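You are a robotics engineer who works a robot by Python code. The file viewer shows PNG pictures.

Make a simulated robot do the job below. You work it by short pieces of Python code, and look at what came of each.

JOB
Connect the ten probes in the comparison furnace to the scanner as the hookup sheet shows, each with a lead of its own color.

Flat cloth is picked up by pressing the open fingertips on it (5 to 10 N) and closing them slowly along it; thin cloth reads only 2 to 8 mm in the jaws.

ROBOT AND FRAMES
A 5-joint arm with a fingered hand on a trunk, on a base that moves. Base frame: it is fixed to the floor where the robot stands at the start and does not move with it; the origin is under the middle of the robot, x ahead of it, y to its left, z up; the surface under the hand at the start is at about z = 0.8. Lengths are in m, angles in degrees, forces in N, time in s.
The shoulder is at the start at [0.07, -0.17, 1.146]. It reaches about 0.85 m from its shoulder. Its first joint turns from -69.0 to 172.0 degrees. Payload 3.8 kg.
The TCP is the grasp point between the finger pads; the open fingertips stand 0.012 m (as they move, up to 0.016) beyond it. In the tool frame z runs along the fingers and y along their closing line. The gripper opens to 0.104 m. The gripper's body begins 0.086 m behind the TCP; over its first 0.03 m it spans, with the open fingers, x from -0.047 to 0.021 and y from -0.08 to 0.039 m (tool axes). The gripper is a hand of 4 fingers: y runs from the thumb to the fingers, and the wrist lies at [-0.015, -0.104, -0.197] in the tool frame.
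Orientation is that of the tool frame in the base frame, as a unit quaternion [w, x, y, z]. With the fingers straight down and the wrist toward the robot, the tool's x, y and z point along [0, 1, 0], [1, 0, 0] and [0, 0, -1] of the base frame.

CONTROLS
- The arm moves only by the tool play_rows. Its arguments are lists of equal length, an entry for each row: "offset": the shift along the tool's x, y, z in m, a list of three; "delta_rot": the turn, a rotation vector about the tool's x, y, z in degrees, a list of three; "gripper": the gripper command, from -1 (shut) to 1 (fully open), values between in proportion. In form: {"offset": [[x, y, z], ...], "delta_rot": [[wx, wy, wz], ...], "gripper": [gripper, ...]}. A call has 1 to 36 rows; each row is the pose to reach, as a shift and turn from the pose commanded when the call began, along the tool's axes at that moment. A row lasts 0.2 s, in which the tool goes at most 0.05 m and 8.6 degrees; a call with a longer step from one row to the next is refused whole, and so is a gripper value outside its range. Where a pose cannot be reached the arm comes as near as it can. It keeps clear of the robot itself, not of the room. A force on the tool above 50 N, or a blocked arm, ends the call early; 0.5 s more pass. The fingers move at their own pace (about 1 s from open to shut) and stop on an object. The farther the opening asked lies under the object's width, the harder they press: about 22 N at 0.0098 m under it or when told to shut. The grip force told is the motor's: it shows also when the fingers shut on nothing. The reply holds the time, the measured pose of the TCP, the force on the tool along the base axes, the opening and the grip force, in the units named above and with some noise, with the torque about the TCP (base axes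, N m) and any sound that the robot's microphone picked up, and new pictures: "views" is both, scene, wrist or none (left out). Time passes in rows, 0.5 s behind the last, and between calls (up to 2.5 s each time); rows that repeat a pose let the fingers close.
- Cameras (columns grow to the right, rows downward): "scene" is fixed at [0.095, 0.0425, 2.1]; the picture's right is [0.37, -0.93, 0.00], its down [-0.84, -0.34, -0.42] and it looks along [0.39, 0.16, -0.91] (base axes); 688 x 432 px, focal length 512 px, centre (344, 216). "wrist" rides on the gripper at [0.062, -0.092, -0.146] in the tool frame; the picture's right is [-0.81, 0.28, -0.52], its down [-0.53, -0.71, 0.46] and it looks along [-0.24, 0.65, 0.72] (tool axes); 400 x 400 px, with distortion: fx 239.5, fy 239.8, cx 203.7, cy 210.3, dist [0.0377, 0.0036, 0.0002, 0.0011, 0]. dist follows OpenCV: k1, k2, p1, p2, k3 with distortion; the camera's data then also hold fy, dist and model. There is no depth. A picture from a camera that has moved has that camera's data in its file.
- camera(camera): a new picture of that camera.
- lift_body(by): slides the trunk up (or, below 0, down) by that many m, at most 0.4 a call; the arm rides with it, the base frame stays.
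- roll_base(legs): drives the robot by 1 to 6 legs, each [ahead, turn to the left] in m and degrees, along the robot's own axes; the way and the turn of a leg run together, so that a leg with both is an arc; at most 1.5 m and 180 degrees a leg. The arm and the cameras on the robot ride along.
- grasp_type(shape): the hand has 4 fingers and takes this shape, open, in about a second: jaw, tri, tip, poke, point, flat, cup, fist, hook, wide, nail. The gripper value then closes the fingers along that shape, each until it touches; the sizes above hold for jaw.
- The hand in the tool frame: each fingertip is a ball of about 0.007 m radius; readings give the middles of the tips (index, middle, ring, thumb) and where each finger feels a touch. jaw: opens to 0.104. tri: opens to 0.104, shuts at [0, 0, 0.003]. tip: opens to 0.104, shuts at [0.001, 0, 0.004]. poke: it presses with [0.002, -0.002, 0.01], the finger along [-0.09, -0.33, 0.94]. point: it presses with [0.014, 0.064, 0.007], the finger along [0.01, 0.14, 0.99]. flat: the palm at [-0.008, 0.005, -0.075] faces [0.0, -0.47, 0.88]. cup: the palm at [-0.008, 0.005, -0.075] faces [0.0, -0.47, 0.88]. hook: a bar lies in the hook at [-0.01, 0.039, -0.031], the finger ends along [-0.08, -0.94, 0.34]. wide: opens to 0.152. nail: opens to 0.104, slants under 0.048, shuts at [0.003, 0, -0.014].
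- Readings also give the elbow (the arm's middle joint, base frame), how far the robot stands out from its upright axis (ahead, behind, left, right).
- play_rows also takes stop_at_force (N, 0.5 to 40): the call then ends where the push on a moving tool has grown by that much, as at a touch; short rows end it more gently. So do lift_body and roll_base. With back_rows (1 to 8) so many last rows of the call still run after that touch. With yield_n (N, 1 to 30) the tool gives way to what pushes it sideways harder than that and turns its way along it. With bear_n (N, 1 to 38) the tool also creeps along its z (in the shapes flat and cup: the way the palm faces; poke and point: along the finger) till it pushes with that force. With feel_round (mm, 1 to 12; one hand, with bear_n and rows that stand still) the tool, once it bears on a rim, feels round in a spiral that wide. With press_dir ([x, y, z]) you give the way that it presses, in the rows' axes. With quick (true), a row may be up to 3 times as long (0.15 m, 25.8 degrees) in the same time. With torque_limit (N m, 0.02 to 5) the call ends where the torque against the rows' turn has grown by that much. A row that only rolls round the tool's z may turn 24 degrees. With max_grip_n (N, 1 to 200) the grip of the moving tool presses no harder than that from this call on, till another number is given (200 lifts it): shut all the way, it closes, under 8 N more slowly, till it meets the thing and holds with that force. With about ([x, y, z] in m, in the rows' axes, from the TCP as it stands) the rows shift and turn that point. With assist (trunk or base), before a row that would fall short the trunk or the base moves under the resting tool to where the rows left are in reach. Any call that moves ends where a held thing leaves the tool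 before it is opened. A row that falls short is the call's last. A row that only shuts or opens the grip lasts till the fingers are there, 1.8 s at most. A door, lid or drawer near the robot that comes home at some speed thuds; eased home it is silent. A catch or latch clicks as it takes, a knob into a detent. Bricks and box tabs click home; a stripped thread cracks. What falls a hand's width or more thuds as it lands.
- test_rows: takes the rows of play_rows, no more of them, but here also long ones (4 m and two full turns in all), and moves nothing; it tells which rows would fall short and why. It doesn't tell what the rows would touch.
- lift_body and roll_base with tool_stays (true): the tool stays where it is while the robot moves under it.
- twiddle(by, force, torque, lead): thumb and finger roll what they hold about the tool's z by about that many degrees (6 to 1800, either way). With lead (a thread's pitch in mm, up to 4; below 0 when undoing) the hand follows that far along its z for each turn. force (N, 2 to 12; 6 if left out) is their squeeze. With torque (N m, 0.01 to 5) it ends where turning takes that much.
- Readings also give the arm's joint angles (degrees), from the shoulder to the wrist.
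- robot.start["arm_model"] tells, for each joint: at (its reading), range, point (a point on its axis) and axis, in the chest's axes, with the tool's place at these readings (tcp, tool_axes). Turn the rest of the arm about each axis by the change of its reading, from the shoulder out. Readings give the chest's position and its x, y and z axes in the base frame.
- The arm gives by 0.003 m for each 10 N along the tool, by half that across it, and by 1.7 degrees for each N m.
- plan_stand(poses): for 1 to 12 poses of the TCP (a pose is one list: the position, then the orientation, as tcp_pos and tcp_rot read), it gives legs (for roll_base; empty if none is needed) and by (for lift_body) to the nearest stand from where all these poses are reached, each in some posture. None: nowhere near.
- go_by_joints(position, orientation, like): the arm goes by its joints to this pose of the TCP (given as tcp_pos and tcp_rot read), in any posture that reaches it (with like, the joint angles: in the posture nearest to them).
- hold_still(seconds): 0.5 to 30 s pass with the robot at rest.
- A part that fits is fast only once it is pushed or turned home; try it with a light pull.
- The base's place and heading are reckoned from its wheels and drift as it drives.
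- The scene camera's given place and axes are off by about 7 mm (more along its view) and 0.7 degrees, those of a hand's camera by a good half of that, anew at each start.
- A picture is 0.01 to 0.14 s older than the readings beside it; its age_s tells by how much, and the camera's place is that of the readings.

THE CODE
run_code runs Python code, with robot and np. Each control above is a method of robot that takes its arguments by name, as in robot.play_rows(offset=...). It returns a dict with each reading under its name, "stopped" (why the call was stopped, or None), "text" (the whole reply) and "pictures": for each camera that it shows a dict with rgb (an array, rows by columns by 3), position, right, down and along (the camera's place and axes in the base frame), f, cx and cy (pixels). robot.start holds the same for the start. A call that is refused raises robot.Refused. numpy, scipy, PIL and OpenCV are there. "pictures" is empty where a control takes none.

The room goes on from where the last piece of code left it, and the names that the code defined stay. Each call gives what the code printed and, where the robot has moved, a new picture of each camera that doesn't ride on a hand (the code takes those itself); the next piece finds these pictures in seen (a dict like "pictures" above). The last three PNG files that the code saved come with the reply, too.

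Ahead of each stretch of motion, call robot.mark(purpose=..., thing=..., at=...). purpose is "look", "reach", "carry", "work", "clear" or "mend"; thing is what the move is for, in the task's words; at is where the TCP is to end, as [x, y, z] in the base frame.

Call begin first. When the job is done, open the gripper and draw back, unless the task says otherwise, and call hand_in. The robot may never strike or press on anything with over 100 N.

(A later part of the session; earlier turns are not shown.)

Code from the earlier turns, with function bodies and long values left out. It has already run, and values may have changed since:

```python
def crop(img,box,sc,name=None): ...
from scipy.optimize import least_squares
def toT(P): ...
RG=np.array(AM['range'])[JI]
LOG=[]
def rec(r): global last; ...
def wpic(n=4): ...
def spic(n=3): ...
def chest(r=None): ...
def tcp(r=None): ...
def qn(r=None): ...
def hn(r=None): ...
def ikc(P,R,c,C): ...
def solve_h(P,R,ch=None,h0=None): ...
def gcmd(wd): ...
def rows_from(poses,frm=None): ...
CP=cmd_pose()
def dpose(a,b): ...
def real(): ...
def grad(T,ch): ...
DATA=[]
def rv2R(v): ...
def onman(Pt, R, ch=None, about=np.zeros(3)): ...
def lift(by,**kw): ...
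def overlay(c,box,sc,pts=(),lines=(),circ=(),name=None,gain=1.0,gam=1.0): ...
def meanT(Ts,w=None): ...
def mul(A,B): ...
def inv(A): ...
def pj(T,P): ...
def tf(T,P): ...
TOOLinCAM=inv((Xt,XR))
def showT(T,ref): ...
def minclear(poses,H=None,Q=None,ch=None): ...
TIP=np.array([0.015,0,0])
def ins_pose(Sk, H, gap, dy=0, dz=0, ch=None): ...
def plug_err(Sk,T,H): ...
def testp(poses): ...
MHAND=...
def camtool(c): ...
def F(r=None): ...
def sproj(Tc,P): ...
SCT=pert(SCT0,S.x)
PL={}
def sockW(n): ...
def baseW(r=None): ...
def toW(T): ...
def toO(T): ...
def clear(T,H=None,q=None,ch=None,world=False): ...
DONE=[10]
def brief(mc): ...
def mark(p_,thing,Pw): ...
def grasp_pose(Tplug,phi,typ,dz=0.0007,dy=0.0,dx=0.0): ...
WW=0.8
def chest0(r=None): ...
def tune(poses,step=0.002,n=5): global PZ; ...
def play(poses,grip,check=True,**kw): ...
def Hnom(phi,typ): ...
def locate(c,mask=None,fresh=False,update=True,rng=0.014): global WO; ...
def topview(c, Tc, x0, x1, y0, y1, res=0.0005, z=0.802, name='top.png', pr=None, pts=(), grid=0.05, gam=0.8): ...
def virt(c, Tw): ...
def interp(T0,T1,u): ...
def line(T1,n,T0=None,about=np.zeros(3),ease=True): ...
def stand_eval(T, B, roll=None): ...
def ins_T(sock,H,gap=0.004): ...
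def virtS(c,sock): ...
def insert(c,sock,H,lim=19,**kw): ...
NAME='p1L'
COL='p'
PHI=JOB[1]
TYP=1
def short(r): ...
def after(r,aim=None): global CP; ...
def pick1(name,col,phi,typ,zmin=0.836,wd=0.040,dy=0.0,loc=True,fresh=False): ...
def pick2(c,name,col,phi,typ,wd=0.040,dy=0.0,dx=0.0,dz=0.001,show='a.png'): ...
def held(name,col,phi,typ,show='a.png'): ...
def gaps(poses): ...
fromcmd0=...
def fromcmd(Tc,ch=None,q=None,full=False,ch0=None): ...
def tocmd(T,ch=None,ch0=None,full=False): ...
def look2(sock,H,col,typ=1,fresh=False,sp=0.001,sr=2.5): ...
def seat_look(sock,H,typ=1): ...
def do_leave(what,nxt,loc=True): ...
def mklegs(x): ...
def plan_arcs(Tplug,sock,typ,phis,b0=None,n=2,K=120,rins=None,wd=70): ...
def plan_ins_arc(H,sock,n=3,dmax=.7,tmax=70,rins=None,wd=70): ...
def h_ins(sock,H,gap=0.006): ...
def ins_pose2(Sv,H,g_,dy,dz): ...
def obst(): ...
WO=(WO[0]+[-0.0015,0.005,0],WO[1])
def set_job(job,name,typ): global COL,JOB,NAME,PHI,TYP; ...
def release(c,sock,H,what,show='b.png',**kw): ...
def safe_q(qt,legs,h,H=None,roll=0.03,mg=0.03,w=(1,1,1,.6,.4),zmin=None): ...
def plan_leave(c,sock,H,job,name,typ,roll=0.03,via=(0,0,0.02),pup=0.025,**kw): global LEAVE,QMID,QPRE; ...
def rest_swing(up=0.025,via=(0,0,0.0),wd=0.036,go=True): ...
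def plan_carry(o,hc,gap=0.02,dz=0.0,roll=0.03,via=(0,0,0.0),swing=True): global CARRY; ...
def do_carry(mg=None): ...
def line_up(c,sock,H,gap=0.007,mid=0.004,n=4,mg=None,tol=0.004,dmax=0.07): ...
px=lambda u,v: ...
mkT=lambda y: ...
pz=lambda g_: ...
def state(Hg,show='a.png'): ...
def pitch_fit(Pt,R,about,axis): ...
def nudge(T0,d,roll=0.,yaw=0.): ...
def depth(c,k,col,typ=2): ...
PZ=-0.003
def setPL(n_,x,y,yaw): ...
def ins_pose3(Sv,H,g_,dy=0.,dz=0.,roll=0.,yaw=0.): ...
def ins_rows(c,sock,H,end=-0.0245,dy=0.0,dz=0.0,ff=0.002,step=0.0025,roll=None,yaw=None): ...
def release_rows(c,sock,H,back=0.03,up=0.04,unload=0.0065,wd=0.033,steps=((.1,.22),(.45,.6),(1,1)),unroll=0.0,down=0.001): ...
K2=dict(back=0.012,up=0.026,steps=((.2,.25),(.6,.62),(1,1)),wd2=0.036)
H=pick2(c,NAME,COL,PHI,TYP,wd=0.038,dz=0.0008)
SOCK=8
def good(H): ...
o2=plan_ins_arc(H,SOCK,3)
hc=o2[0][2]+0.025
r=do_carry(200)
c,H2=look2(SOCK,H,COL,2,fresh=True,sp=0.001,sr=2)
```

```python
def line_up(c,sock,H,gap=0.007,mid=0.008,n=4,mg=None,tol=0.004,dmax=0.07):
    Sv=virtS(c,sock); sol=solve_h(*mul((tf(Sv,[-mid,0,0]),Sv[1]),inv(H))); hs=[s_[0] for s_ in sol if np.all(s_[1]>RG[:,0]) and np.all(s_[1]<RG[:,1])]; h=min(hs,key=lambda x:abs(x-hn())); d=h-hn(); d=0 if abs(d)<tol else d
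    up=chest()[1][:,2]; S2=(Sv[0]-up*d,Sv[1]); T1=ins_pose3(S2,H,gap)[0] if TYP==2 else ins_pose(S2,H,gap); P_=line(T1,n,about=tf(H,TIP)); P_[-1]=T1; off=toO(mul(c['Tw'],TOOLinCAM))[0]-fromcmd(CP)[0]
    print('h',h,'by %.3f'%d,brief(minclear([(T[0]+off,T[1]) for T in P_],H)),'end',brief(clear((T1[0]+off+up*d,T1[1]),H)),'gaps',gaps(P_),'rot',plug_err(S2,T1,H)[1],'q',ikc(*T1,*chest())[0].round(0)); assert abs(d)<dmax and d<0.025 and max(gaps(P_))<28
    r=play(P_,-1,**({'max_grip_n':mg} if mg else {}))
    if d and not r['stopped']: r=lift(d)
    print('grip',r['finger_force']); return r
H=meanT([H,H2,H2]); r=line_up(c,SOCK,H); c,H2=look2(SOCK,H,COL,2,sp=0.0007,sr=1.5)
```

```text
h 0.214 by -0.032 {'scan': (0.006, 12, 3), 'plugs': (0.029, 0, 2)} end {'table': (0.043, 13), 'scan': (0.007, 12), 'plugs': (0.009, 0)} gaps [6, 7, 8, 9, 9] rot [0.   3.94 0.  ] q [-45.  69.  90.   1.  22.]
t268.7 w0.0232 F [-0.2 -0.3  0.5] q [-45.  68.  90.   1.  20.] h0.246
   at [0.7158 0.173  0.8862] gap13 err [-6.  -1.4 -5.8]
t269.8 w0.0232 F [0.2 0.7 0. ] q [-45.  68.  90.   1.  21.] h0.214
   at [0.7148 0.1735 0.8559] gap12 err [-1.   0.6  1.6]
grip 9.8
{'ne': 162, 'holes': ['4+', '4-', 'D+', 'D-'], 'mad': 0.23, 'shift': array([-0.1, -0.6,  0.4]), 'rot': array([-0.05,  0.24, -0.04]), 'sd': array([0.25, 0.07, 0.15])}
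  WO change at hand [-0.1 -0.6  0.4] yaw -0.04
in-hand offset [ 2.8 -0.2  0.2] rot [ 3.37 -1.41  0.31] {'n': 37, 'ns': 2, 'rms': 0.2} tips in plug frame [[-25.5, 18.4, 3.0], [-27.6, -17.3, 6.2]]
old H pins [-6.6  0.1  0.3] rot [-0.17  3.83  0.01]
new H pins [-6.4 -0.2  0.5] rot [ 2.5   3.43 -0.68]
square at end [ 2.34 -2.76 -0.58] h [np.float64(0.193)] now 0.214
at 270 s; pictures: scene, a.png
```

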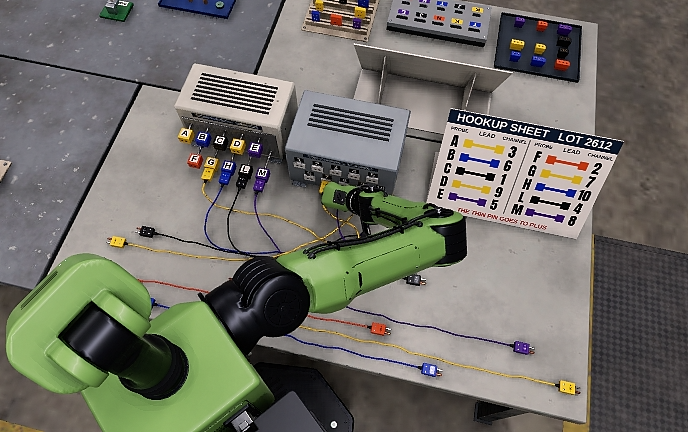

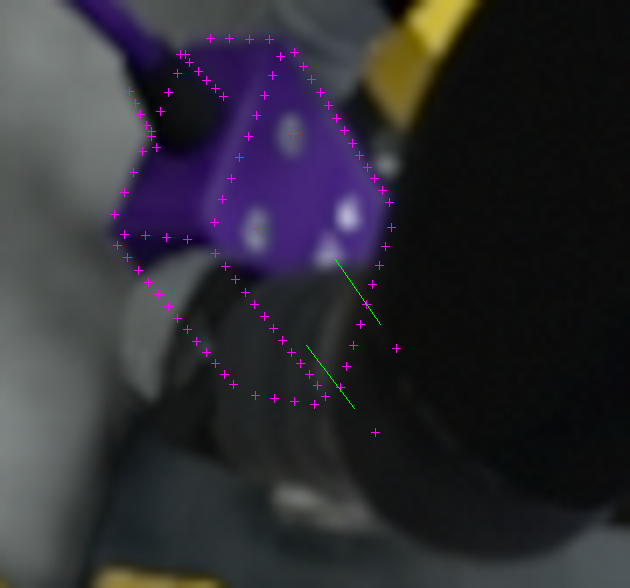

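```python
mark('work','purple plug into channel 8',ins_T(SOCK,H,0)[0])
r=insert(c,SOCK,H,end=-0.026,ff=0.003,lim=21); print(r['finger_force'],r['ft_torque']); c=seat_look(SOCK,H); depth(c,SOCK,COL)
```

```text
weak pitch [ 2.4 -5.9] gaps [10, 10]
t273.7 w0.0194 F [-6.   2.3  0.7] q [-38.  62.  86.  -1.   7.] h0.214
   at [0.745  0.1755 0.8539] gap13 err [-8.   1.4 -4.9]
F [-6.   2.3  0.7] cmd gap [0.0249 0.0008 0.0073]
21.7 [0.05, -0.02, 0.03]
{'ne': 128, 'holes': ['4+', '4-', 'D-'], 'mad': 0.21, 'shift': array([-1. ,  0.3,  0.7]), 'rot': array([-0.05, -0.01,  0.05]), 'sd': array([0.24, 0.07, 0.07])}
  WO change at hand [-1.   0.3  0.7] yaw 0.05
tool-based pins [23.6  2.5  5.9]
depth in 8 12.6 mm rms 0.35 n 27
at 274 s; pictures: scene, b.png
```

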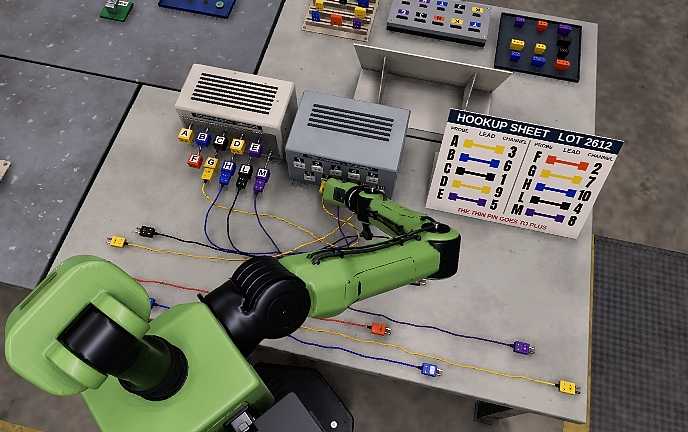

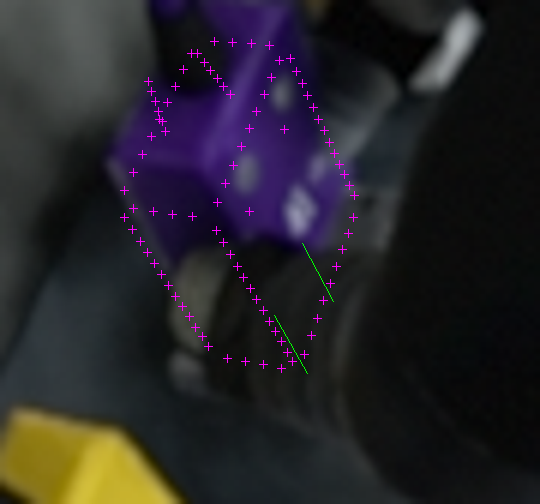

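```python
Tt=mul(c['Tw'],TOOLinCAM); S=sockW(SOCK); Hg=mul(inv(Tt),(S[0]-[0.008,0,0],S[1])); c,Hy=state(Hg); print(last['fingertips'],last['touch'])
overlay(c,(150,185,250,300),8,pts=list(pj(c['Tw'],[S[0]+[0,a,b] for a in(.016,-.016) for b in (.01,-.01)])),name='b.png',gam=.55)
```

```text
{'ne': 124, 'holes': ['4+', '4-', 'D-'], 'mad': 0.2, 'shift': array([-0.1, -0. ,  0.7]), 'rot': array([-0.05,  0.04, -0.01]), 'sd': array([0.24, 0.07, 0.07])}
  WO change at hand [-0.1 -0.   0.7] yaw -0.01
grip 21.7 torque [0.05, -0.02, 0.03] pins [ 3.7 -0.1 -2.7] rot [-2.99  7.85  1.51] tips in plug frame [[-7.9, 14.9, 6.4], [-10.6, -11.5, 6.5]]
[[0.0007, 0.0128, 0.0028], [-0.008, -0.0012, -0.0598], [-0.0244, -0.0036, -0.0661], [0.0022, -0.0136, 0.0012]] [[0.0007, 0.0129, 0.0032], None, None, [0.0017, -0.0138, 0.001]]
at 274 s; pictures: a.png, b.png
```

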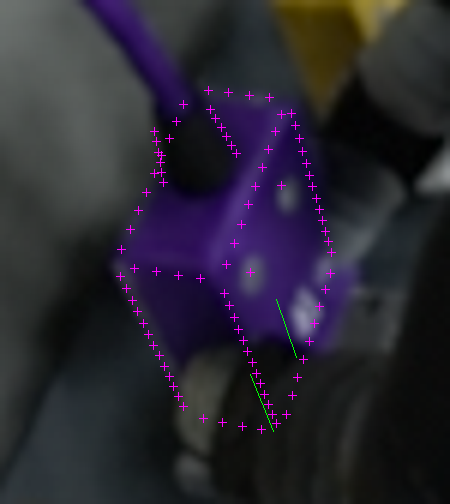

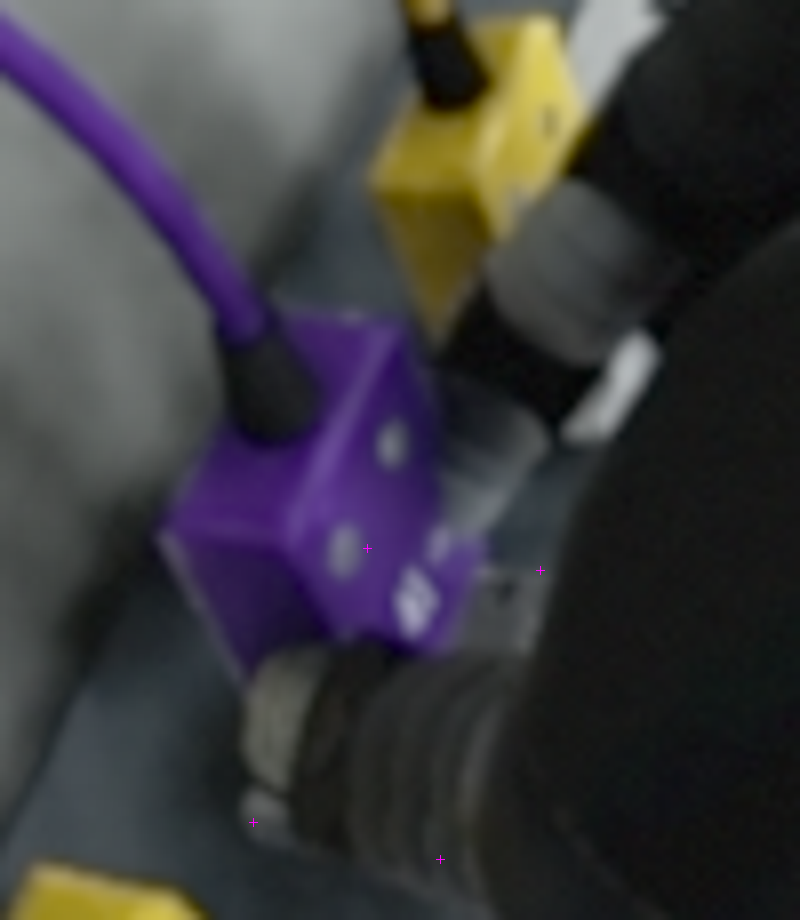

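```python
def regrip(c,sock,d0=0.0065,unload=0.0035,dz=-0.0005):
    Hn=Hnom(PHI,TYP); Sv=virtS(c,sock); T0=fromcmd(CP); Tu=nudge(T0,[-unload,0,-0.001])[0]; Sv=(Sv[0]-inv(WO)[1]@[unload,0,0],Sv[1]); T1=ins_pose3(Sv,Hn,-d0,0,dz)[0]; print('move',dpose(T1,T0))
    r=play([Tu,Tu]+line(T1,5,T0=Tu),-1,max_grip_n=1.5); print(r['finger_force'])
    c=wpic(6); locate(c,MHAND); Tt=mul(c['Tw'],TOOLinCAM); S=sockW(sock); return state(mul(inv(Tt),(S[0]-[0.015-d0,0,0],S[1])))
mark('mend','purple plug, part way into channel 8',ins_T(SOCK,Hnom(PHI,TYP),0.0085)[0]); c,Hy=regrip(c,SOCK)
```

```text
move (array([-0.0172, -0.0017, -0.0013]), array([ 3.3 ,  6.18, -0.85]))
t275.5 w0.0205 F [0.5 0.6 1.1] q [-42.  65.  87.   3.  15.] h0.214
   at [0.7284 0.1704 0.8532] gap11 err [-5.6 -1.5 -4.7]
1.1
{'ne': 120, 'holes': ['4+', '4-'], 'mad': 0.2, 'shift': array([0. , 1. , 0.3]), 'rot': array([-0.04,  0.18, -0.09]), 'sd': array([0.24, 0.09, 0.11])}
  WO change at hand [0.  1.  0.3] yaw -0.09
{'ne': 121, 'holes': ['4+', '4-'], 'mad': 0.21, 'shift': array([-0. , -0. ,  0.3]), 'rot': array([-0.04,  0.15, -0.  ]), 'sd': array([0.24, 0.09, 0.1 ])}
  WO change at hand [-0.  -0.   0.3] yaw -0.00
grip 1.1 torque [-0.03, 0.0, 0.03] pins [4.8 0.2 0.4] rot [3.86 0.8  4.65] tips in plug frame [[-20.4, 19.4, 2.6], [-24.5, -16.2, 5.6]]
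at 275 s; pictures: scene, a.png
```

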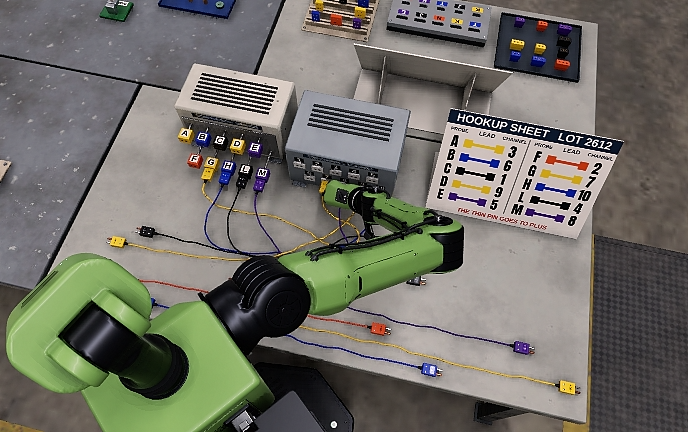

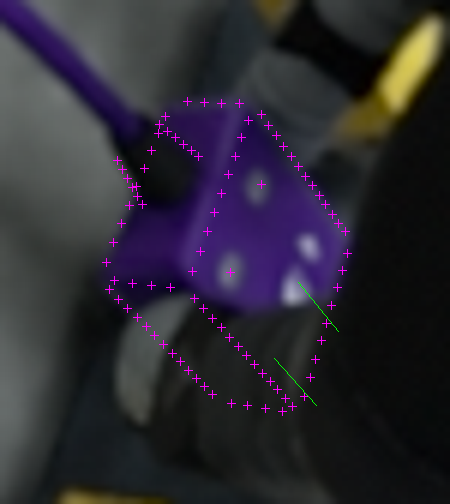

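```python
def preload(first=0.006,step=0.0018,nmax=4):
    for k in range(nmax):
        d=first if k==0 else (step if -F()[0]<5.5 else 0.0); T0=fromcmd(CP); Ts=[nudge(T0,[d*u,0,0.1*d*u],-120*d*u,0)[0] for u in((0,.4,.7,1) if k==0 else (1,))]
        r=play(Ts+Ts[-1:]*3,-1,max_grip_n=200); print('   grip',r['finger_force'],r['ft_torque'])
        if r['finger_force']>17.5 or r['stopped']: break
    return r
mark('work','purple plug into channel 8',ins_T(SOCK,H,0)[0]); r=preload(); c,Hy=state(Hy)
```

```text
t277.0 w0.0192 F [-5.9  1.2  0.4] q [-41.  65.  87.   2.  14.] h0.214
   at [0.7324 0.173  0.8545] gap11 err [-7.  -0.4 -3.7]
   grip 22.3 [-0.01, 0.05, 0.04]
{'ne': 145, 'holes': ['4+', '4-', 'D+', 'D-'], 'mad': 0.25, 'shift': array([-0.4, -0.7, -0.2]), 'rot': array([-0.08,  0.54,  0.03]), 'sd': array([0.25, 0.08, 0.11])}
  WO change at hand [-0.4 -0.7 -0.2] yaw 0.03
grip 22.3 torque [-0.01, 0.05, 0.04] pins [6.1 0.4 0.1] rot [4.42 2.78 2.76] tips in plug frame [[-19.3, 18.0, 2.9], [-24.2, -15.0, 5.9]]
at 277 s; pictures: scene, a.png
```

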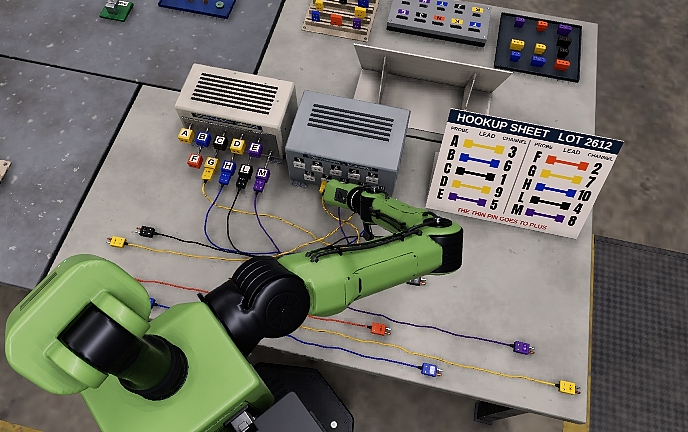

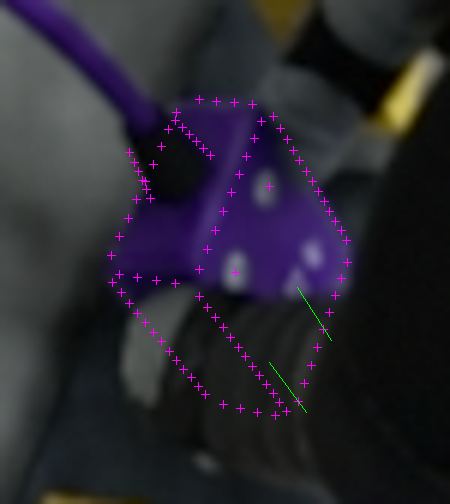

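```python
def push(d=0.0145,dz=0.002,roll=-2.3,yaw=1.5,dy=0.0,lim=13.5):
    T0=fromcmd(CP); n=max(2,int(np.ceil(d/0.0022))); Ts=[nudge(T0,[d*u,dy*min(1,2*u),dz*min(1,1.5*u)],roll*min(1,1.5*u),yaw*min(1,1.5*u))[0] for u in np.arange(1,n+1)/n]
    r=play(Ts,-1,stop_at_force=lim); print('   grip',r['finger_force'],'torque',toT(r['ft_torque']).round(2)); return r
r=push(); c=seat_look(SOCK,H); depth(c,SOCK,COL)
```

```text
t279.3 STOPPED: stopped in row 7: the force on the tool changed by as much as was asked; the commanded pose now lies on the row's line, as far along as the tool got w0.0198 F [-7.2 -0.1  1.2] q [-39.  63.  87.   0.   8.] h0.213 HEARD snap
    stopped in row 7 : the force on the tool changed by as much as was asked; the commanded pose now lies on the row's line, as far along as the tool got
   at [0.739  0.1738 0.8546] gap12 err [-13.7   1.2  -5.6]
   grip 21.8 torque [0.01 0.05 0.03]
{'ne': 130, 'holes': ['4+', '4-', 'D-'], 'mad': 0.24, 'shift': array([ 0.6, -0.4, -0.4]), 'rot': array([-0.03,  0.16,  0.03]), 'sd': array([0.23, 0.09, 0.08])}
  WO change at hand [ 0.6 -0.4 -0.4] yaw 0.03
tool-based pins [19.1  1.3  5.2]
depth in 8 15.2 mm rms 0.22 n 30
at 279 s; pictures: scene, b.png
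```

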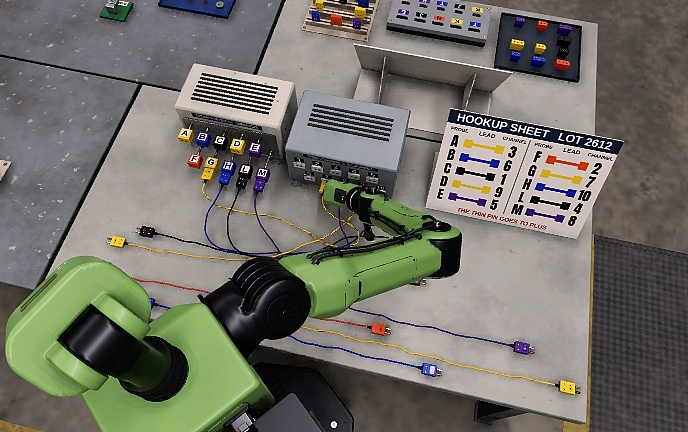

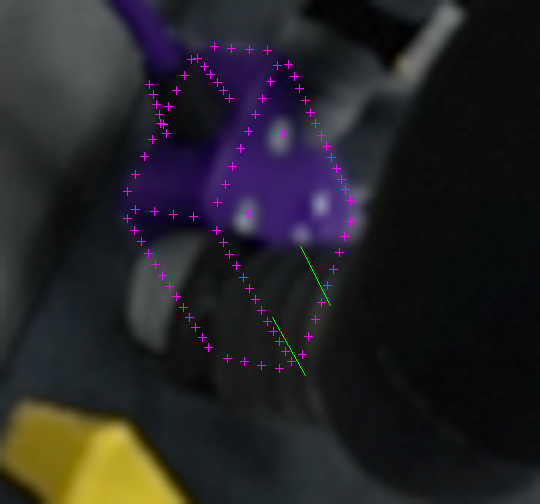

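```python
DONE.append(SOCK); out=plan_arcs(PL['k1R'],4,2,(32,36),K=80)
```

```text
0 c78 phi32 [[-0.05, -10.0]] [0.05, 0.21, 42.09] h0.159 M22 q[-36, 60, 104, -72, 65] Dx0.6 Sl-1.7 
      arc [0.04, 12.0] detour 0.00 s0.75 [0.08, 0.23, 54.09] h0.301 M24 q[-42, 63, 83, 6, 15] Dx1.8 Sl2.5
1 c78 phi32 [[0.0, -20.0]] [0.08, 0.24, 32.09] h0.123 M18 q[-30, 59, 112, -76, 53] Dx0.5 Sl-1.7 
      arc [0.0, 19.5] detour 0.00 s0.00 [0.08, 0.24, 51.59] h0.286 M22 q[-43, 66, 88, 3, 16] Dx2.0 Sl2.9
2 c75 phi36 [[-0.06, 3.0]] [0.05, 0.19, 55.09] h0.187 M25 q[-53, 64, 100, -71, 86] Dx0.9 Sl-1.9 
      arc [0.0, 0.0] detour 0.00 s0.25 [0.05, 0.19, 55.09] h0.276 M22 q[-38, 65, 86, 0, 15] Dx1.9 Sl2.2
3 c75 phi36 [[-0.07, -7.0]] [0.04, 0.19, 45.09] h0.150 M22 q[-35, 61, 104, -77, 64] Dx0.5 Sl-2.0 
      arc [0.06, 7.5] detour 0.00 s1.00 [0.08, 0.23, 52.59] h0.302 M23 q[-39, 60, 84, 3, 8] Dx1.6 Sl2.0
at 279 s; pictures: none, as the robot has not moved
```

```python
def same_stand(name,sock,typ,phis,B=None,roll=None):
    B=baseW() if B is None else B; roll=chest()[1][2,1] if roll is None else roll
    for phi in phis:
        Hn=Hnom(phi,typ); f=lambda e:'h%.3f M%.0f q%s Dx%.1f Sl%.1f'%(e['h'],e['M']*1e3,e['q'].round(0).astype(int).tolist(),e['Dx'],e['Sl']) if e else '-'
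        print(phi,'pick',f(stand_eval(mul(PL[name],inv(Hn)),B,roll)),'| ins',f(stand_eval(ins_T(sock,Hn,0.006),B,roll)))
same_stand('k1R',4,2,(28,32,36,40))
```

```text
28 pick - | ins h0.266 M11 q[-46, 72, 84, 10, 25] Dx2.9 Sl4.2
32 pick - | ins h0.277 M11 q[-43, 67, 83, 8, 18] Dx2.3 Sl3.0
36 pick - | ins h0.291 M11 q[-40, 61, 82, 8, 10] Dx1.8 Sl2.3
40 pick h0.160 M3 q[-63, 71, 102, -70, 94] Dx0.9 Sl-2.0 | ins h0.310 M12 q[-36, 55, 78, 9, 1] Dx1.6 Sl1.7
at 279 s; pictures: none, as the robot has not moved
```

```python
ZT=0.07; plan_leave(c,SOCK,H,out[2],'k1R',2,unload=0.004,unroll=2.5,down=0.001,via=(-0.015,0,0.035),wd=0.032,**K2)
```

```text
pre: h0.189 turn [-0.5  -2.51  1.38] q [-60.  71. 102. -71.  95.] clear {'table': (0.028, 1)}
safe q [-59.  73. 102. -74.  88.] target [-60.  71. 102. -71.  95.]
legs [[-0.06, 3.0]] end [ 0.0493  0.1935 55.0894] hand [[0.69, -0.06, 0.88], [0.68, -0.07, 0.88], [0.67, -0.08, 0.88]] leg dist 0.619 max bx 0.085 clear {'scan': (0.049, 3)}
release clear {'table': (0.047, 0, 0), 'scan': (0.004, 5, 0), 'plugs': (-0.0, 0, 0)} 
swing 17 [-60.  73.  95. -74.  32.] [-52.  83. 110.  -6.  88.] {'scan': (0.013, 5, 0), 'plugs': (0.014, 0, 2)}
  path [[0.732, 0.172, 0.885], [0.731, 0.169, 0.884], [0.711, 0.127, 0.886], [0.699, 0.057, 0.899], [0.692, -0.012, 0.9], [0.681, -0.053, 0.889], [0.681, -0.053, 0.889]]
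22 would fall short: row 20, 22 (row 20: the arm can't take that pose from this posture; short by 0.009 m and 3.0 degrees; no clear posture reaches the last pose from here; with assist the robot looks for a place from which the rows are in reach)
gaps [8, 7, 5, 1, 1, 3, 2, 2, 2]
at 279 s; pictures: scene
```

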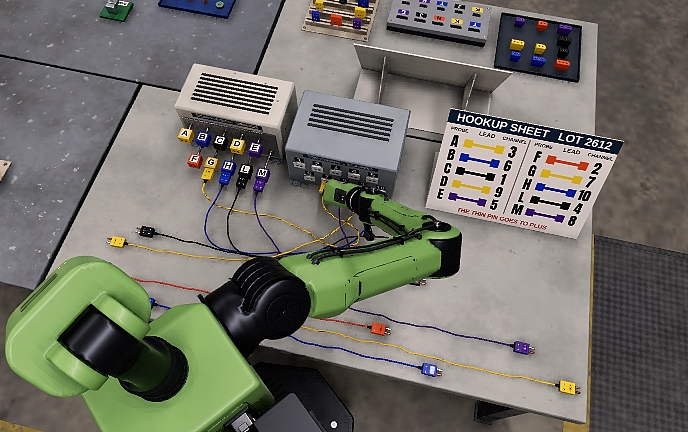

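```python
K2=dict(back=0.008,up=0.022,steps=((.2,.25),(.6,.62),(1,1)),wd2=0.038); ZT=0.09
plan_leave(c,SOCK,H,out[3],'k1R',2,unload=0.004,unroll=1.5,down=0.001,via=(-0.015,0,0.035),wd=0.032,**K2)
```

```text
pre: h0.153 turn [-1.57 -2.39  0.44] q [-38.  65. 106. -79.  68.] clear {'table': (0.028, 1)}
safe q [-41.  63. 111. -86.  65.] target [-38.  65. 106. -79.  68.]
legs [[-0.07, -7.0]] end [ 0.0387  0.1893 45.0894] hand [[0.69, 0.04, 0.9], [0.65, -0.02, 0.9], [0.61, -0.08, 0.9]] leg dist 0.619 max bx 0.085 clear {'scan': (0.031, 2), 'plugs': (0.044, 0)}
release clear {'table': (0.047, 0, 0), 'scan': (0.005, 5, 0), 'plugs': (-0.0, 0, 0)} 
swing 16 [-50.  63.  94. -86.  26.] [-41.  78. 114.  -6.  65.] {'scan': (0.012, 5, 0), 'plugs': (0.014, 0, 1)}
  path [[0.736, 0.172, 0.881], [0.734, 0.171, 0.88], [0.707, 0.145, 0.893], [0.697, 0.1, 0.916], [0.688, 0.061, 0.916], [0.679, 0.048, 0.909]]
21 every row is in reach
gaps [8, 7, 4, 1, 3, 7, 7, 7]
at 279 s; pictures: scene
```

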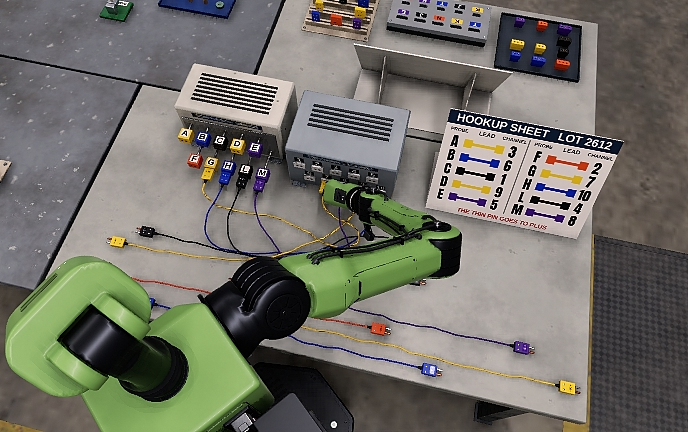

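```python
c=do_leave('purple plug in channel 8','right plug of the first black lead'); s=spic(4); topview(s,SCT,0.28,0.80,-0.55,0.9,res=0.001,pr=sproj,name='a.png',grid=0.1,z=0.806)
```

```text
t281.6 w0.0341 F [-0.9 -0.1  0.7] q [-49.  77.  93.  -3.  24.] h0.213
   at [0.7295 0.1707 0.8753] gap12 err [-6.8 -1.3 -5.4]
t285.2 w0.0386 F [ 0.6 -0.3 -1. ] q [-42.  63. 111. -86.  66.] h0.213
   at [0.6736 0.0477 0.9046] gap5 err [-5.7  0.2 -3.9]
t286.9 w0.0386 F [ 0.3 -0.2  0.2] q [-43.  64. 115. -90.  67.] h0.213
   at [ 0.6013 -0.0832  0.9079] gap9
  base [ 0.0372  0.1921 44.8894] roll 0.0399 pitch 0.0000 q [-44.1  65.1 115.3 -89.9  68.4]
coarse [0. 0. 0.] 0
{'ne': 0, 'holes': [], 'mad': None, 'shift': array([0., 0., 0.]), 'rot': array([0., 0., 0.]), 'sd': array([2., 2., 2.])}
  WO change at hand [0. 0. 0.] yaw 0.00
at 288 s; pictures: scene, b.png, a.png
```

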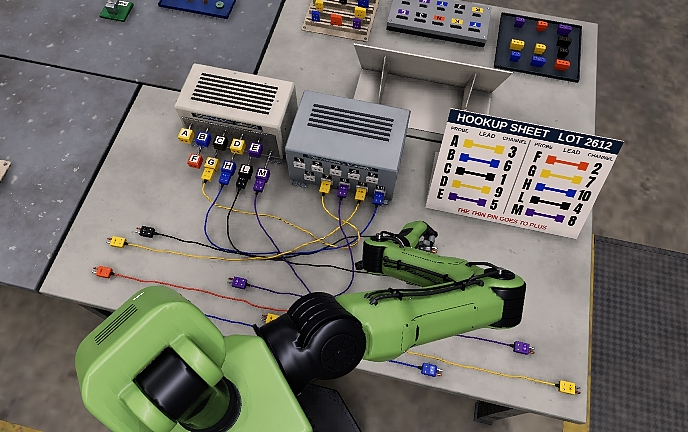

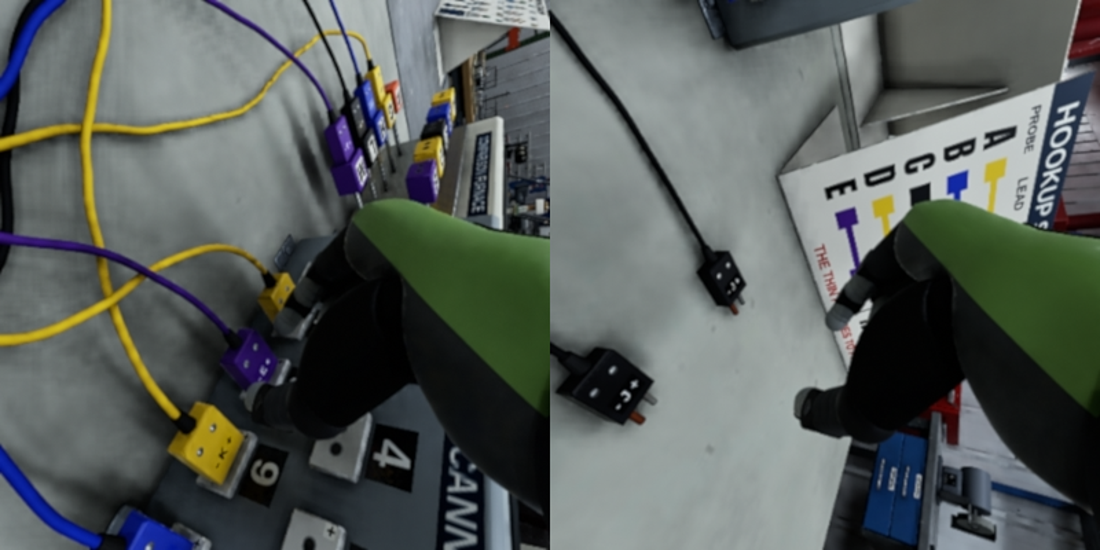

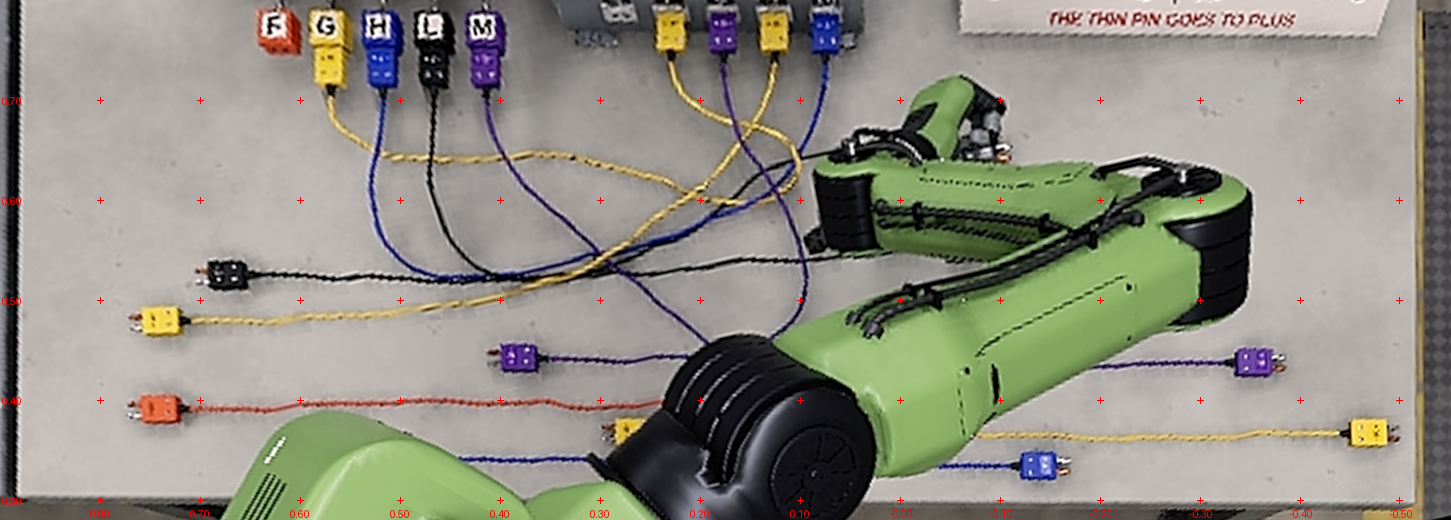

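```python
r=rest_swing(up=0.02,wd=0.038)
if r and not r['stopped']: c=pick1(NAME,COL,PHI,TYP,wd=0.038,loc=False,zmin=0.836)
```

```text
pre: h0.151 turn [-1.31 -1.92  0.32] q [-38.  65. 108. -80.  68.] clear {'table': (0.023, 1)}
rows 4 q0 [-43.  65. 114. -91.  67.] q1 [-38.  65. 108. -80.  68.] qmin [-42.  65. 108. -89.  67.] qmax [-38.  65. 113. -80.  68.] clear {}
  path [[0.615, -0.088, 0.908], [0.631, -0.08, 0.905], [0.647, -0.073, 0.901], [0.655, -0.069, 0.899], [0.655, -0.069, 0.899]]
   every row is in reach
gaps [23, 24, 25, 26, 26]
t288.4 w0.0386 F [ 0.5 -0.5  0.1] q [-43.  64. 115. -89.  68.] h0.213
    out of reach, approached as far as the arm can : row 1 (row 1: the arm can't take that pose from this posture; short by 0.007 m and 1.0 degrees)
   at [ 0.6053 -0.0803  0.9069] gap10 err [-50.4 -10.4   7.5]
h exact [(np.float64(0.147), array([-36.7,  61.7, 104.7, -77.2,  65.9]))] by -0.066
t289.7 w0.0386 F [-0.6  0.5  0.3] q [-43.  64. 114. -89.  68.] h0.147
   at [ 0.6043 -0.0775  0.8417] gap8 err [-0.9  2.9  0.8]
k1R score 0.70 mid [ 0.6507 -0.0818  0.8064] yaw -91.4 moved [ 1.7 -2.8  0. ] {'n': 66, 'ns': 2, 'rms': 0.27}
to go [ 46.6   3.7 -26.4] [ 6.3  -1.87 -3.16] off-square [-0.5  -0.57  0.09] M23 {'table': (0.004, 1)}
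at 290 s; pictures: scene, a.png
```

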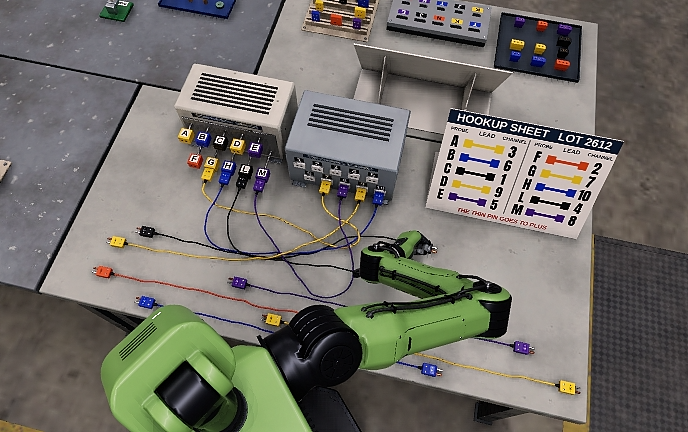

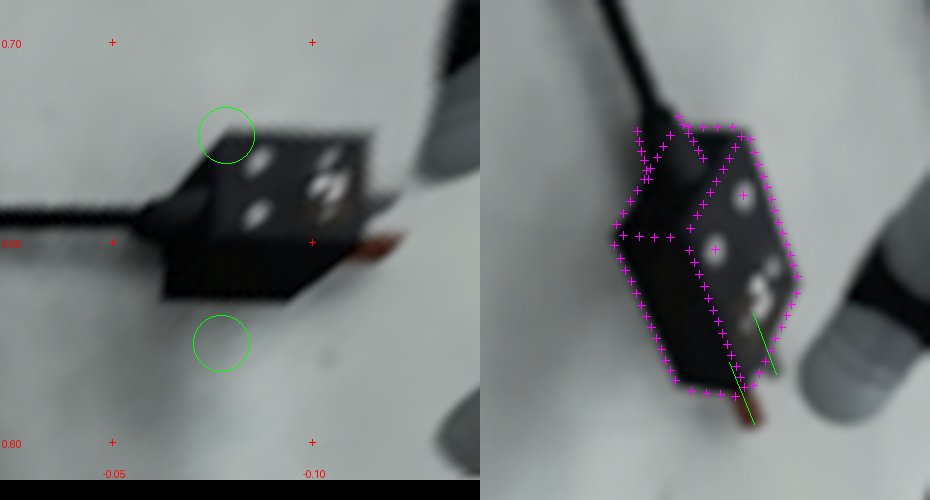

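```python
def pz_of(D):
    global PZ
    z0=PZ; PZ=0; a=ikc(*D['cmd'],*chest0(D['read']))[1]; PZ=0.01; b=ikc(*D['cmd'],*chest0(D['read']))[1]; PZ=z0; return a,-a/(b-a)*.01
for D in DATA[-22:]:
    r_=D['read']; T=meanT([camtool(D['cam']),tcp(r_)]); a,z=pz_of(D); Tv=fromcmd0(D['cmd'],chest(r_),qn(r_)); print('%.1f h%.3f roll%.3f res0 %.2f PZ %.4f'%(r_['clock'],hn(r_),chest(r_)[1][2,1],a,z),'cmd-real',((D['cmd'][0]-T[0])*1e3).round(0),dpose(D['cmd'],T)[1],'real-model',((T[0]-Tv[0])*1e3).round(0))
print(LOG[-2]['text'][-400:])
```

```text
244.0 h0.190 roll0.021 res0 1.11 PZ -0.0067 cmd-real [ 8. -4.  9.] [-0.07 -0.78 -0.16] real-model [-11.   1.  -7.]
244.9 h0.190 roll0.021 res0 1.11 PZ -0.0069 cmd-real [ 9. -5.  9.] [ 0.14 -0.82 -0.09] real-model [-12.   2.  -6.]
247.3 h0.190 roll0.024 res0 1.53 PZ -0.0042 cmd-real [ 3. -1.  8.] [-0.09  0.03  0.04] real-model [-4. -1. -5.]
250.0 h0.190 roll0.024 res0 -0.35 PZ -0.0029 cmd-real [-2.  5. -6.] [-0.25 -0.97 -0.08] real-model [-5. -1. -3.]
254.0 h0.188 roll0.020 res0 0.96 PZ 0.0078 cmd-real [-2.  3. -5.] [-0.31 -0.41 -0.11] real-model [-1.  0. -1.]
255.6 h0.188 roll0.020 res0 -0.29 PZ -0.0030 cmd-real [-1.  1. -2.] [-0.86 -0.85 -0.21] real-model [-2.  4. -6.]
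256.5 h0.163 roll0.019 res0 0.66 PZ 0.0067 cmd-real [-0. -0. -2.] [-0.46 -0.44 -0.2 ] real-model [-2.  3. -3.]
259.6 h0.163 roll0.019 res0 -0.32 PZ -0.0035 cmd-real [-1.  2. -4.] [-0.81 -0.65 -0.25] real-model [-2.  3. -4.]
261.1 h0.246 roll0.020 res0 0.47 PZ 0.0051 cmd-real [-0.  2. -2.] [-0.49 -0.58 -0.13] real-model [-2.  2. -4.]
264.0 h0.246 roll0.020 res0 1.02 PZ -0.0035 cmd-real [-5. -5. 14.] [-0.3  -0.3  -0.14] real-model [-5.  1. -3.]
267.6 h0.246 roll0.022 res0 0.61 PZ -0.0020 cmd-real [ 3. -2.  9.] [ 0.08 -0.2  -0.09] real-model [-6. -2. -4.]
268.7 h0.246 roll0.022 res0 0.94 PZ -0.0031 cmd-real [ 1. -3. 12.] [ 0.19  0.1  -0.1 ] real-model [-5. -2. -5.]
269.8 h0.214 roll0.022 res0 0.55 PZ -0.0018 cmd-real [ 1. -4. 11.] [ 0.3   0.03 -0.23] real-model [-6. -1. -4.]
273.7 h0.214 roll0.021 res0 0.65 PZ -0.0031 cmd-real [ 1. -5. 11.] [-0.22 -0.22 -0.1 ] real-model [-7.  1. -5.]
275.5 h0.214 roll0.022 res0 1.00 PZ -0.0039 cmd-real [-1. -3. 11.] [ 0.13  0.12 -0.25] real-model [-4. -1. -5.]
277.0 h0.214 roll0.021 res0 0.74 PZ -0.0030 cmd-real [ 1. -4. 10.] [ 0.1  -0.11 -0.02] real-model [-6. -0. -4.]
279.3 h0.213 roll0.020 res0 0.59 PZ -0.0027 cmd-real [ 3. -5. 10.] [-0.13 -0.16 -0.3 ] real-model [-8.  1. -5.]
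281.6 h0.213 roll0.022 res0 1.73 PZ -0.0039 cmd-real [ 3. -2. 11.] [ 0.1  -0.01  0.04] real-model [-7. -3. -4.]
285.2 h0.213 roll0.022 res0 -0.74 PZ -0.0035 cmd-real [ 3.  4. -3.] [-0.43 -0.75  0.11] real-model [-5. -1. -4.]
287.9 h0.213 roll0.040 res0 1.23 PZ 0.0056 cmd-real [ 0.  9. -4.] [-0.27 -0.27 -0.04] real-model [-2. -4. -3.]
288.4 h0.213 roll0.039 res0 1.29 PZ 0.0060 cmd-real [ 0.  8. -4.] [-0.25 -0.17  0.18] real-model [-2. -3. -4.]
289.7 h0.147 roll0.039 res0 1.20 PZ 0.0057 cmd-real [ 1.  5. -6.] [-0.37 -0.24  0.06] real-model [-3. -1. -1.]
ake that pose from this posture; short by 0.007 m and 1.0 degrees)
joints allow a turn about the tool's z of: [0.0, 0.0]
trunk travel left (down, up): [-0.811, 0.129]
robot x, y, heading: [0.0118, 0.1931, 53.0]
stands out: [0.282, 0.272, 0.31, 0.623]
chest position: [0.0594, 0.1625, 1.3627]
chest axes: [[0.5975, 0.8019, -0.0003], [-0.8012, 0.597, 0.0394], [0.0317, -0.0233, 0.9992]]
stops so far: 2
at 290 s; pictures: none, as the robot has not moved
```

```python
sel=[]
for i in range(1,len(DATA)):
    a,b=DATA[i-1]['read'],DATA[i]['read']
    mv=np.abs(np.array(a['robot x, y, heading'])-np.array(b['robot x, y, heading'])).dot([100,100,1])>2.5
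    if abs(hn(a)-hn(b))>.008 or mv: sel.append((DATA[i],mv))
PZ=0.
def chp(r_,x):
    c0,C0=chest0(r_); C=chest(r_)[1]; return c0+C0@x[:3]*1e-3+C0@[0,-1,0]*x[6]*C[2,1],C0@rv2R(np.radians(x[3:6]))
def rs(x): return np.array([(lambda g:g[0]/np.sqrt(g[1]@g[1]+g[2]@g[2]/WW**2))(grad(D['cmd'],chp(D['read'],x)))*1e3 for D,_ in sel])
print('before',rs(np.zeros(7)).round(0))
for nm,mk in (('xyz',[1,1,1,0,0,0,0]),('xyz+rot',[1,1,1,1,1,1,0]),('all',[1,1,1,1,1,1,1])):
    mk=np.array(mk); S_=least_squares(lambda x:np.r_[rs(x*mk),x/[20,20,20,2,2,2,1]],np.zeros(7),diff_step=None,x_scale=[1,1,1,.1,.1,.1,.05]); print(nm,(S_.x*mk).round(2),'rms %.2f'%rs(S_.x*mk).std())
print(rs(S_.x).round(0)); print([int(D['read']['clock']) for D,_ in sel])
```

```text
before [-1. -1. -1.  2. -0. -2. -3. -3. -3. -3. -1. -1. -1.  4. -1. -1.  5.  2.  2.  5.  4.  4.  4.  1.  6.  5.  5.  2.  2.  5.  4.  3.  1.  1.  4.  4.]
xyz [ 2.06 -1.2   3.11  0.    0.    0.    0.  ] rms 2.43
xyz+rot [ 9.66  0.26 -0.62 -0.39 -0.04 -0.77  0.  ] rms 2.35
all [11.55 -3.87 -2.23 -0.68  0.04 -0.87 -0.15] rms 2.30
[-2. -2. -2.  3.  1. -2. -2. -2. -2. -4. -2. -2. -2.  3. -4. -4.  2.  1.  1.  1.  1.  1. -0.  1.  3.  3.  3.  3.  2.  2.  2.  1.  2.  2.  2.  2.]
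[32, 37, 40, 62, 65, 79, 84, 86, 90, 98, 112, 114, 120, 128, 141, 143, 150, 165, 170, 187, 188, 192, 195, 203, 213, 217, 222, 228, 230, 254, 256, 261, 267, 269, 287, 289]
at 290 s; pictures: none, as the robot has not moved
```

```python
if 'chest00' not in globals(): chest00=chest0
POFF=np.zeros(3); SEL=[D for D,_ in sel]
def chest0(r=None):
    c0,C0=chest00(r); return c0+C0@POFF,C0
def refit_planner(show=True):
    global POFF,PZ
    PZ=0.; A=[];b=[];w=[]; tn=SEL[-1]['read']['clock']
    for D in SEL[-14:]:
        c0,C0=chest00(D['read']); r0,gp,gr=grad(D['cmd'],(c0,C0)); n_=np.sqrt(gp@gp+gr@gr/WW**2); A.append(gp@C0/n_); b.append(r0/n_); w.append(np.exp(-(tn-D['read']['clock'])/70))
    w=np.array(w); w[-1]*=1.5; A=np.array(A); b=np.array(b); POFF=np.linalg.lstsq(np.r_[A*w[:,None],np.eye(3)*.12],np.r_[b*w,0,0,0],rcond=None)[0]
    if show: print('   planner offset',(POFF*1e3).round(1),'res',((b-A@POFF)*1e3).round(0)[-6:])
refit_planner()
def lift(by,**kw):
    T=real(); r=rec(robot.lift_body(by=float(by),**kw)); short(r); after(r,(T[0]+[0,0,by],T[1])); SEL.append(DATA[-1]); refit_planner(False); return r
def drive(legs,settle=1.0):
    r=rec(robot.roll_base(legs=[list(map(float,l)) for l in legs])); short(r); st=r['stopped']
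    r=rec(robot.hold_still(seconds=settle)); after(r); C=chest()[1]; SEL.append(DATA[-1]); refit_planner(False); print('  base',baseW(),'roll %.4f pitch %.4f'%(C[2,1],-C[2,0]),'poff',(POFF*1e3).round(0)); r['stopped']=st; return r
def play(poses,grip,check=True,**kw):
    if check and not testp(poses).startswith('every'):
        assert tune(poses),testp(poses)
    o,d=rows_from([tocmd(T) for T in poses],CP); g_=list(map(float,grip)) if np.ndim(grip) else [float(grip)]*len(o)
    r=rec(robot.play_rows(offset=o,delta_rot=d,gripper=g_,**kw)); short(r); after(r,poses[-1])
    if not r['stopped'] and any('out of reach' in k for k in r): r['stopped']='out of reach'
    return r
print('cmd of present pose vs CP',dpose(tocmd(fromcmd(CP)),CP))
Tg=virt(c,toW(grasp_pose(PL[NAME],PHI,TYP,dz=0.0015))); T1=onman(Tg[0]+[0,0,0.02],Tg[1]); P_=line(T1,4); print(gaps(P_),testp(P_),brief(minclear(P_)))
```

```text
planner offset [ 7.7 -4.1 -0.1] res [ 0. -1. -0. -0. -0. -0.]
cmd of present pose vs CP (array([ 0.    , -0.    ,  0.0001]), array([0., 0., 0.]))
[12, 12, 13, 14, 14] every row is in reach {'table': (0.024, 1, 3)}
at 290 s; pictures: scene
```

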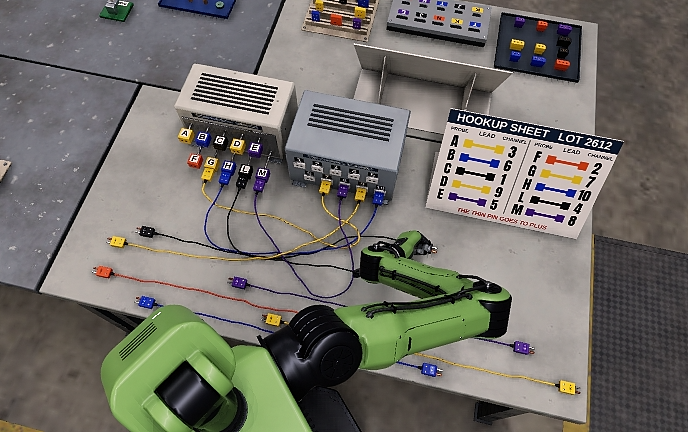

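```python
def pick2(c,name,col,phi,typ,wd=0.040,dy=0.0,dx=0.0,dz=0.0016,show='a.png'):
    T0=fromcmd(CP); T1=virt(c,toW(grasp_pose(PL[name],phi,typ,dz=dz,dy=dy,dx=dx))); P_=[]; far=np.linalg.norm((T1[0]-T0[0])[:2])>0.018
    for ul,uz in (((.3,.0),(.65,.05),(.92,.2),(1,.45),(1,.75),(1,1)) if far else ((.5,.08),(.9,.3),(1,.6),(1,.85),(1,1))):
        T=interp(T0,T1,ul); P_.append(onman(np.r_[T[0][:2],T0[0][2]+uz*(T1[0][2]-T0[0][2])],T[1],about=np.zeros(3)))
    r=play(P_+P_[-1:]*2,[gcmd(wd)]*len(P_)+[gcmd(0.028),-1],stop_at_force=7)
    if r['stopped']: c=wpic(4); crop(c['rgb'],(120,150,280,330),5,show); return None
    print('grip',r['finger_force']); return held(name,col,phi,typ,show)
H=pick2(c,NAME,COL,PHI,TYP,wd=0.038); SOCK=4
if good(H): o2=plan_ins_arc(H,SOCK,3); same_stand('k1R',4,2,(PHI,))
```

```text
t294.5 w0.0228 F [ 0.1 -0.1  0.3] q [-34.  60. 103. -79.  65.] h0.147
   at [ 0.6492 -0.0736  0.8155] gap12 err [-6.4  5.2 -0.7]
grip 17.8
k1R score 0.42 mid [ 0.6494 -0.0728  0.8064] yaw -93.6 moved [-1.3  9.   0. ] {'n': 35, 'ns': 0, 'rms': 0.42}
tool z 0.8152 in-hand offset [-9.1 -0.5 -0.7] rot [-0.72  0.5  -2.64] touch [[0.0012, 0.0135, 0.0022], None, None, [-0.0009, -0.0115, 0.0015]]
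0 c50 arc [0.07 7.  ] detour 0.00 s1.00 [0.08, 0.24, 51.89] h0.296 M24 q[-40, 62, 83, 8, 8] Dx1.8 Sl2.3
1 c57 arc [ 0.03 10.  ] detour 0.00 s0.00 [0.06, 0.22, 54.89] h0.288 M26 q[-39, 63, 81, 8, 11] Dx2.0 Sl2.5
2 c65 arc [0.06 3.  ] detour 0.00 s1.00 [0.08, 0.24, 47.89] h0.244 M18 q[-41, 71, 92, 2, 15] Dx2.7 Sl3.9
36 pick h0.156 M24 q[-32, 58, 101, -79, 63] Dx0.4 Sl-1.9 | ins -
at 294 s; pictures: scene, a.png
```

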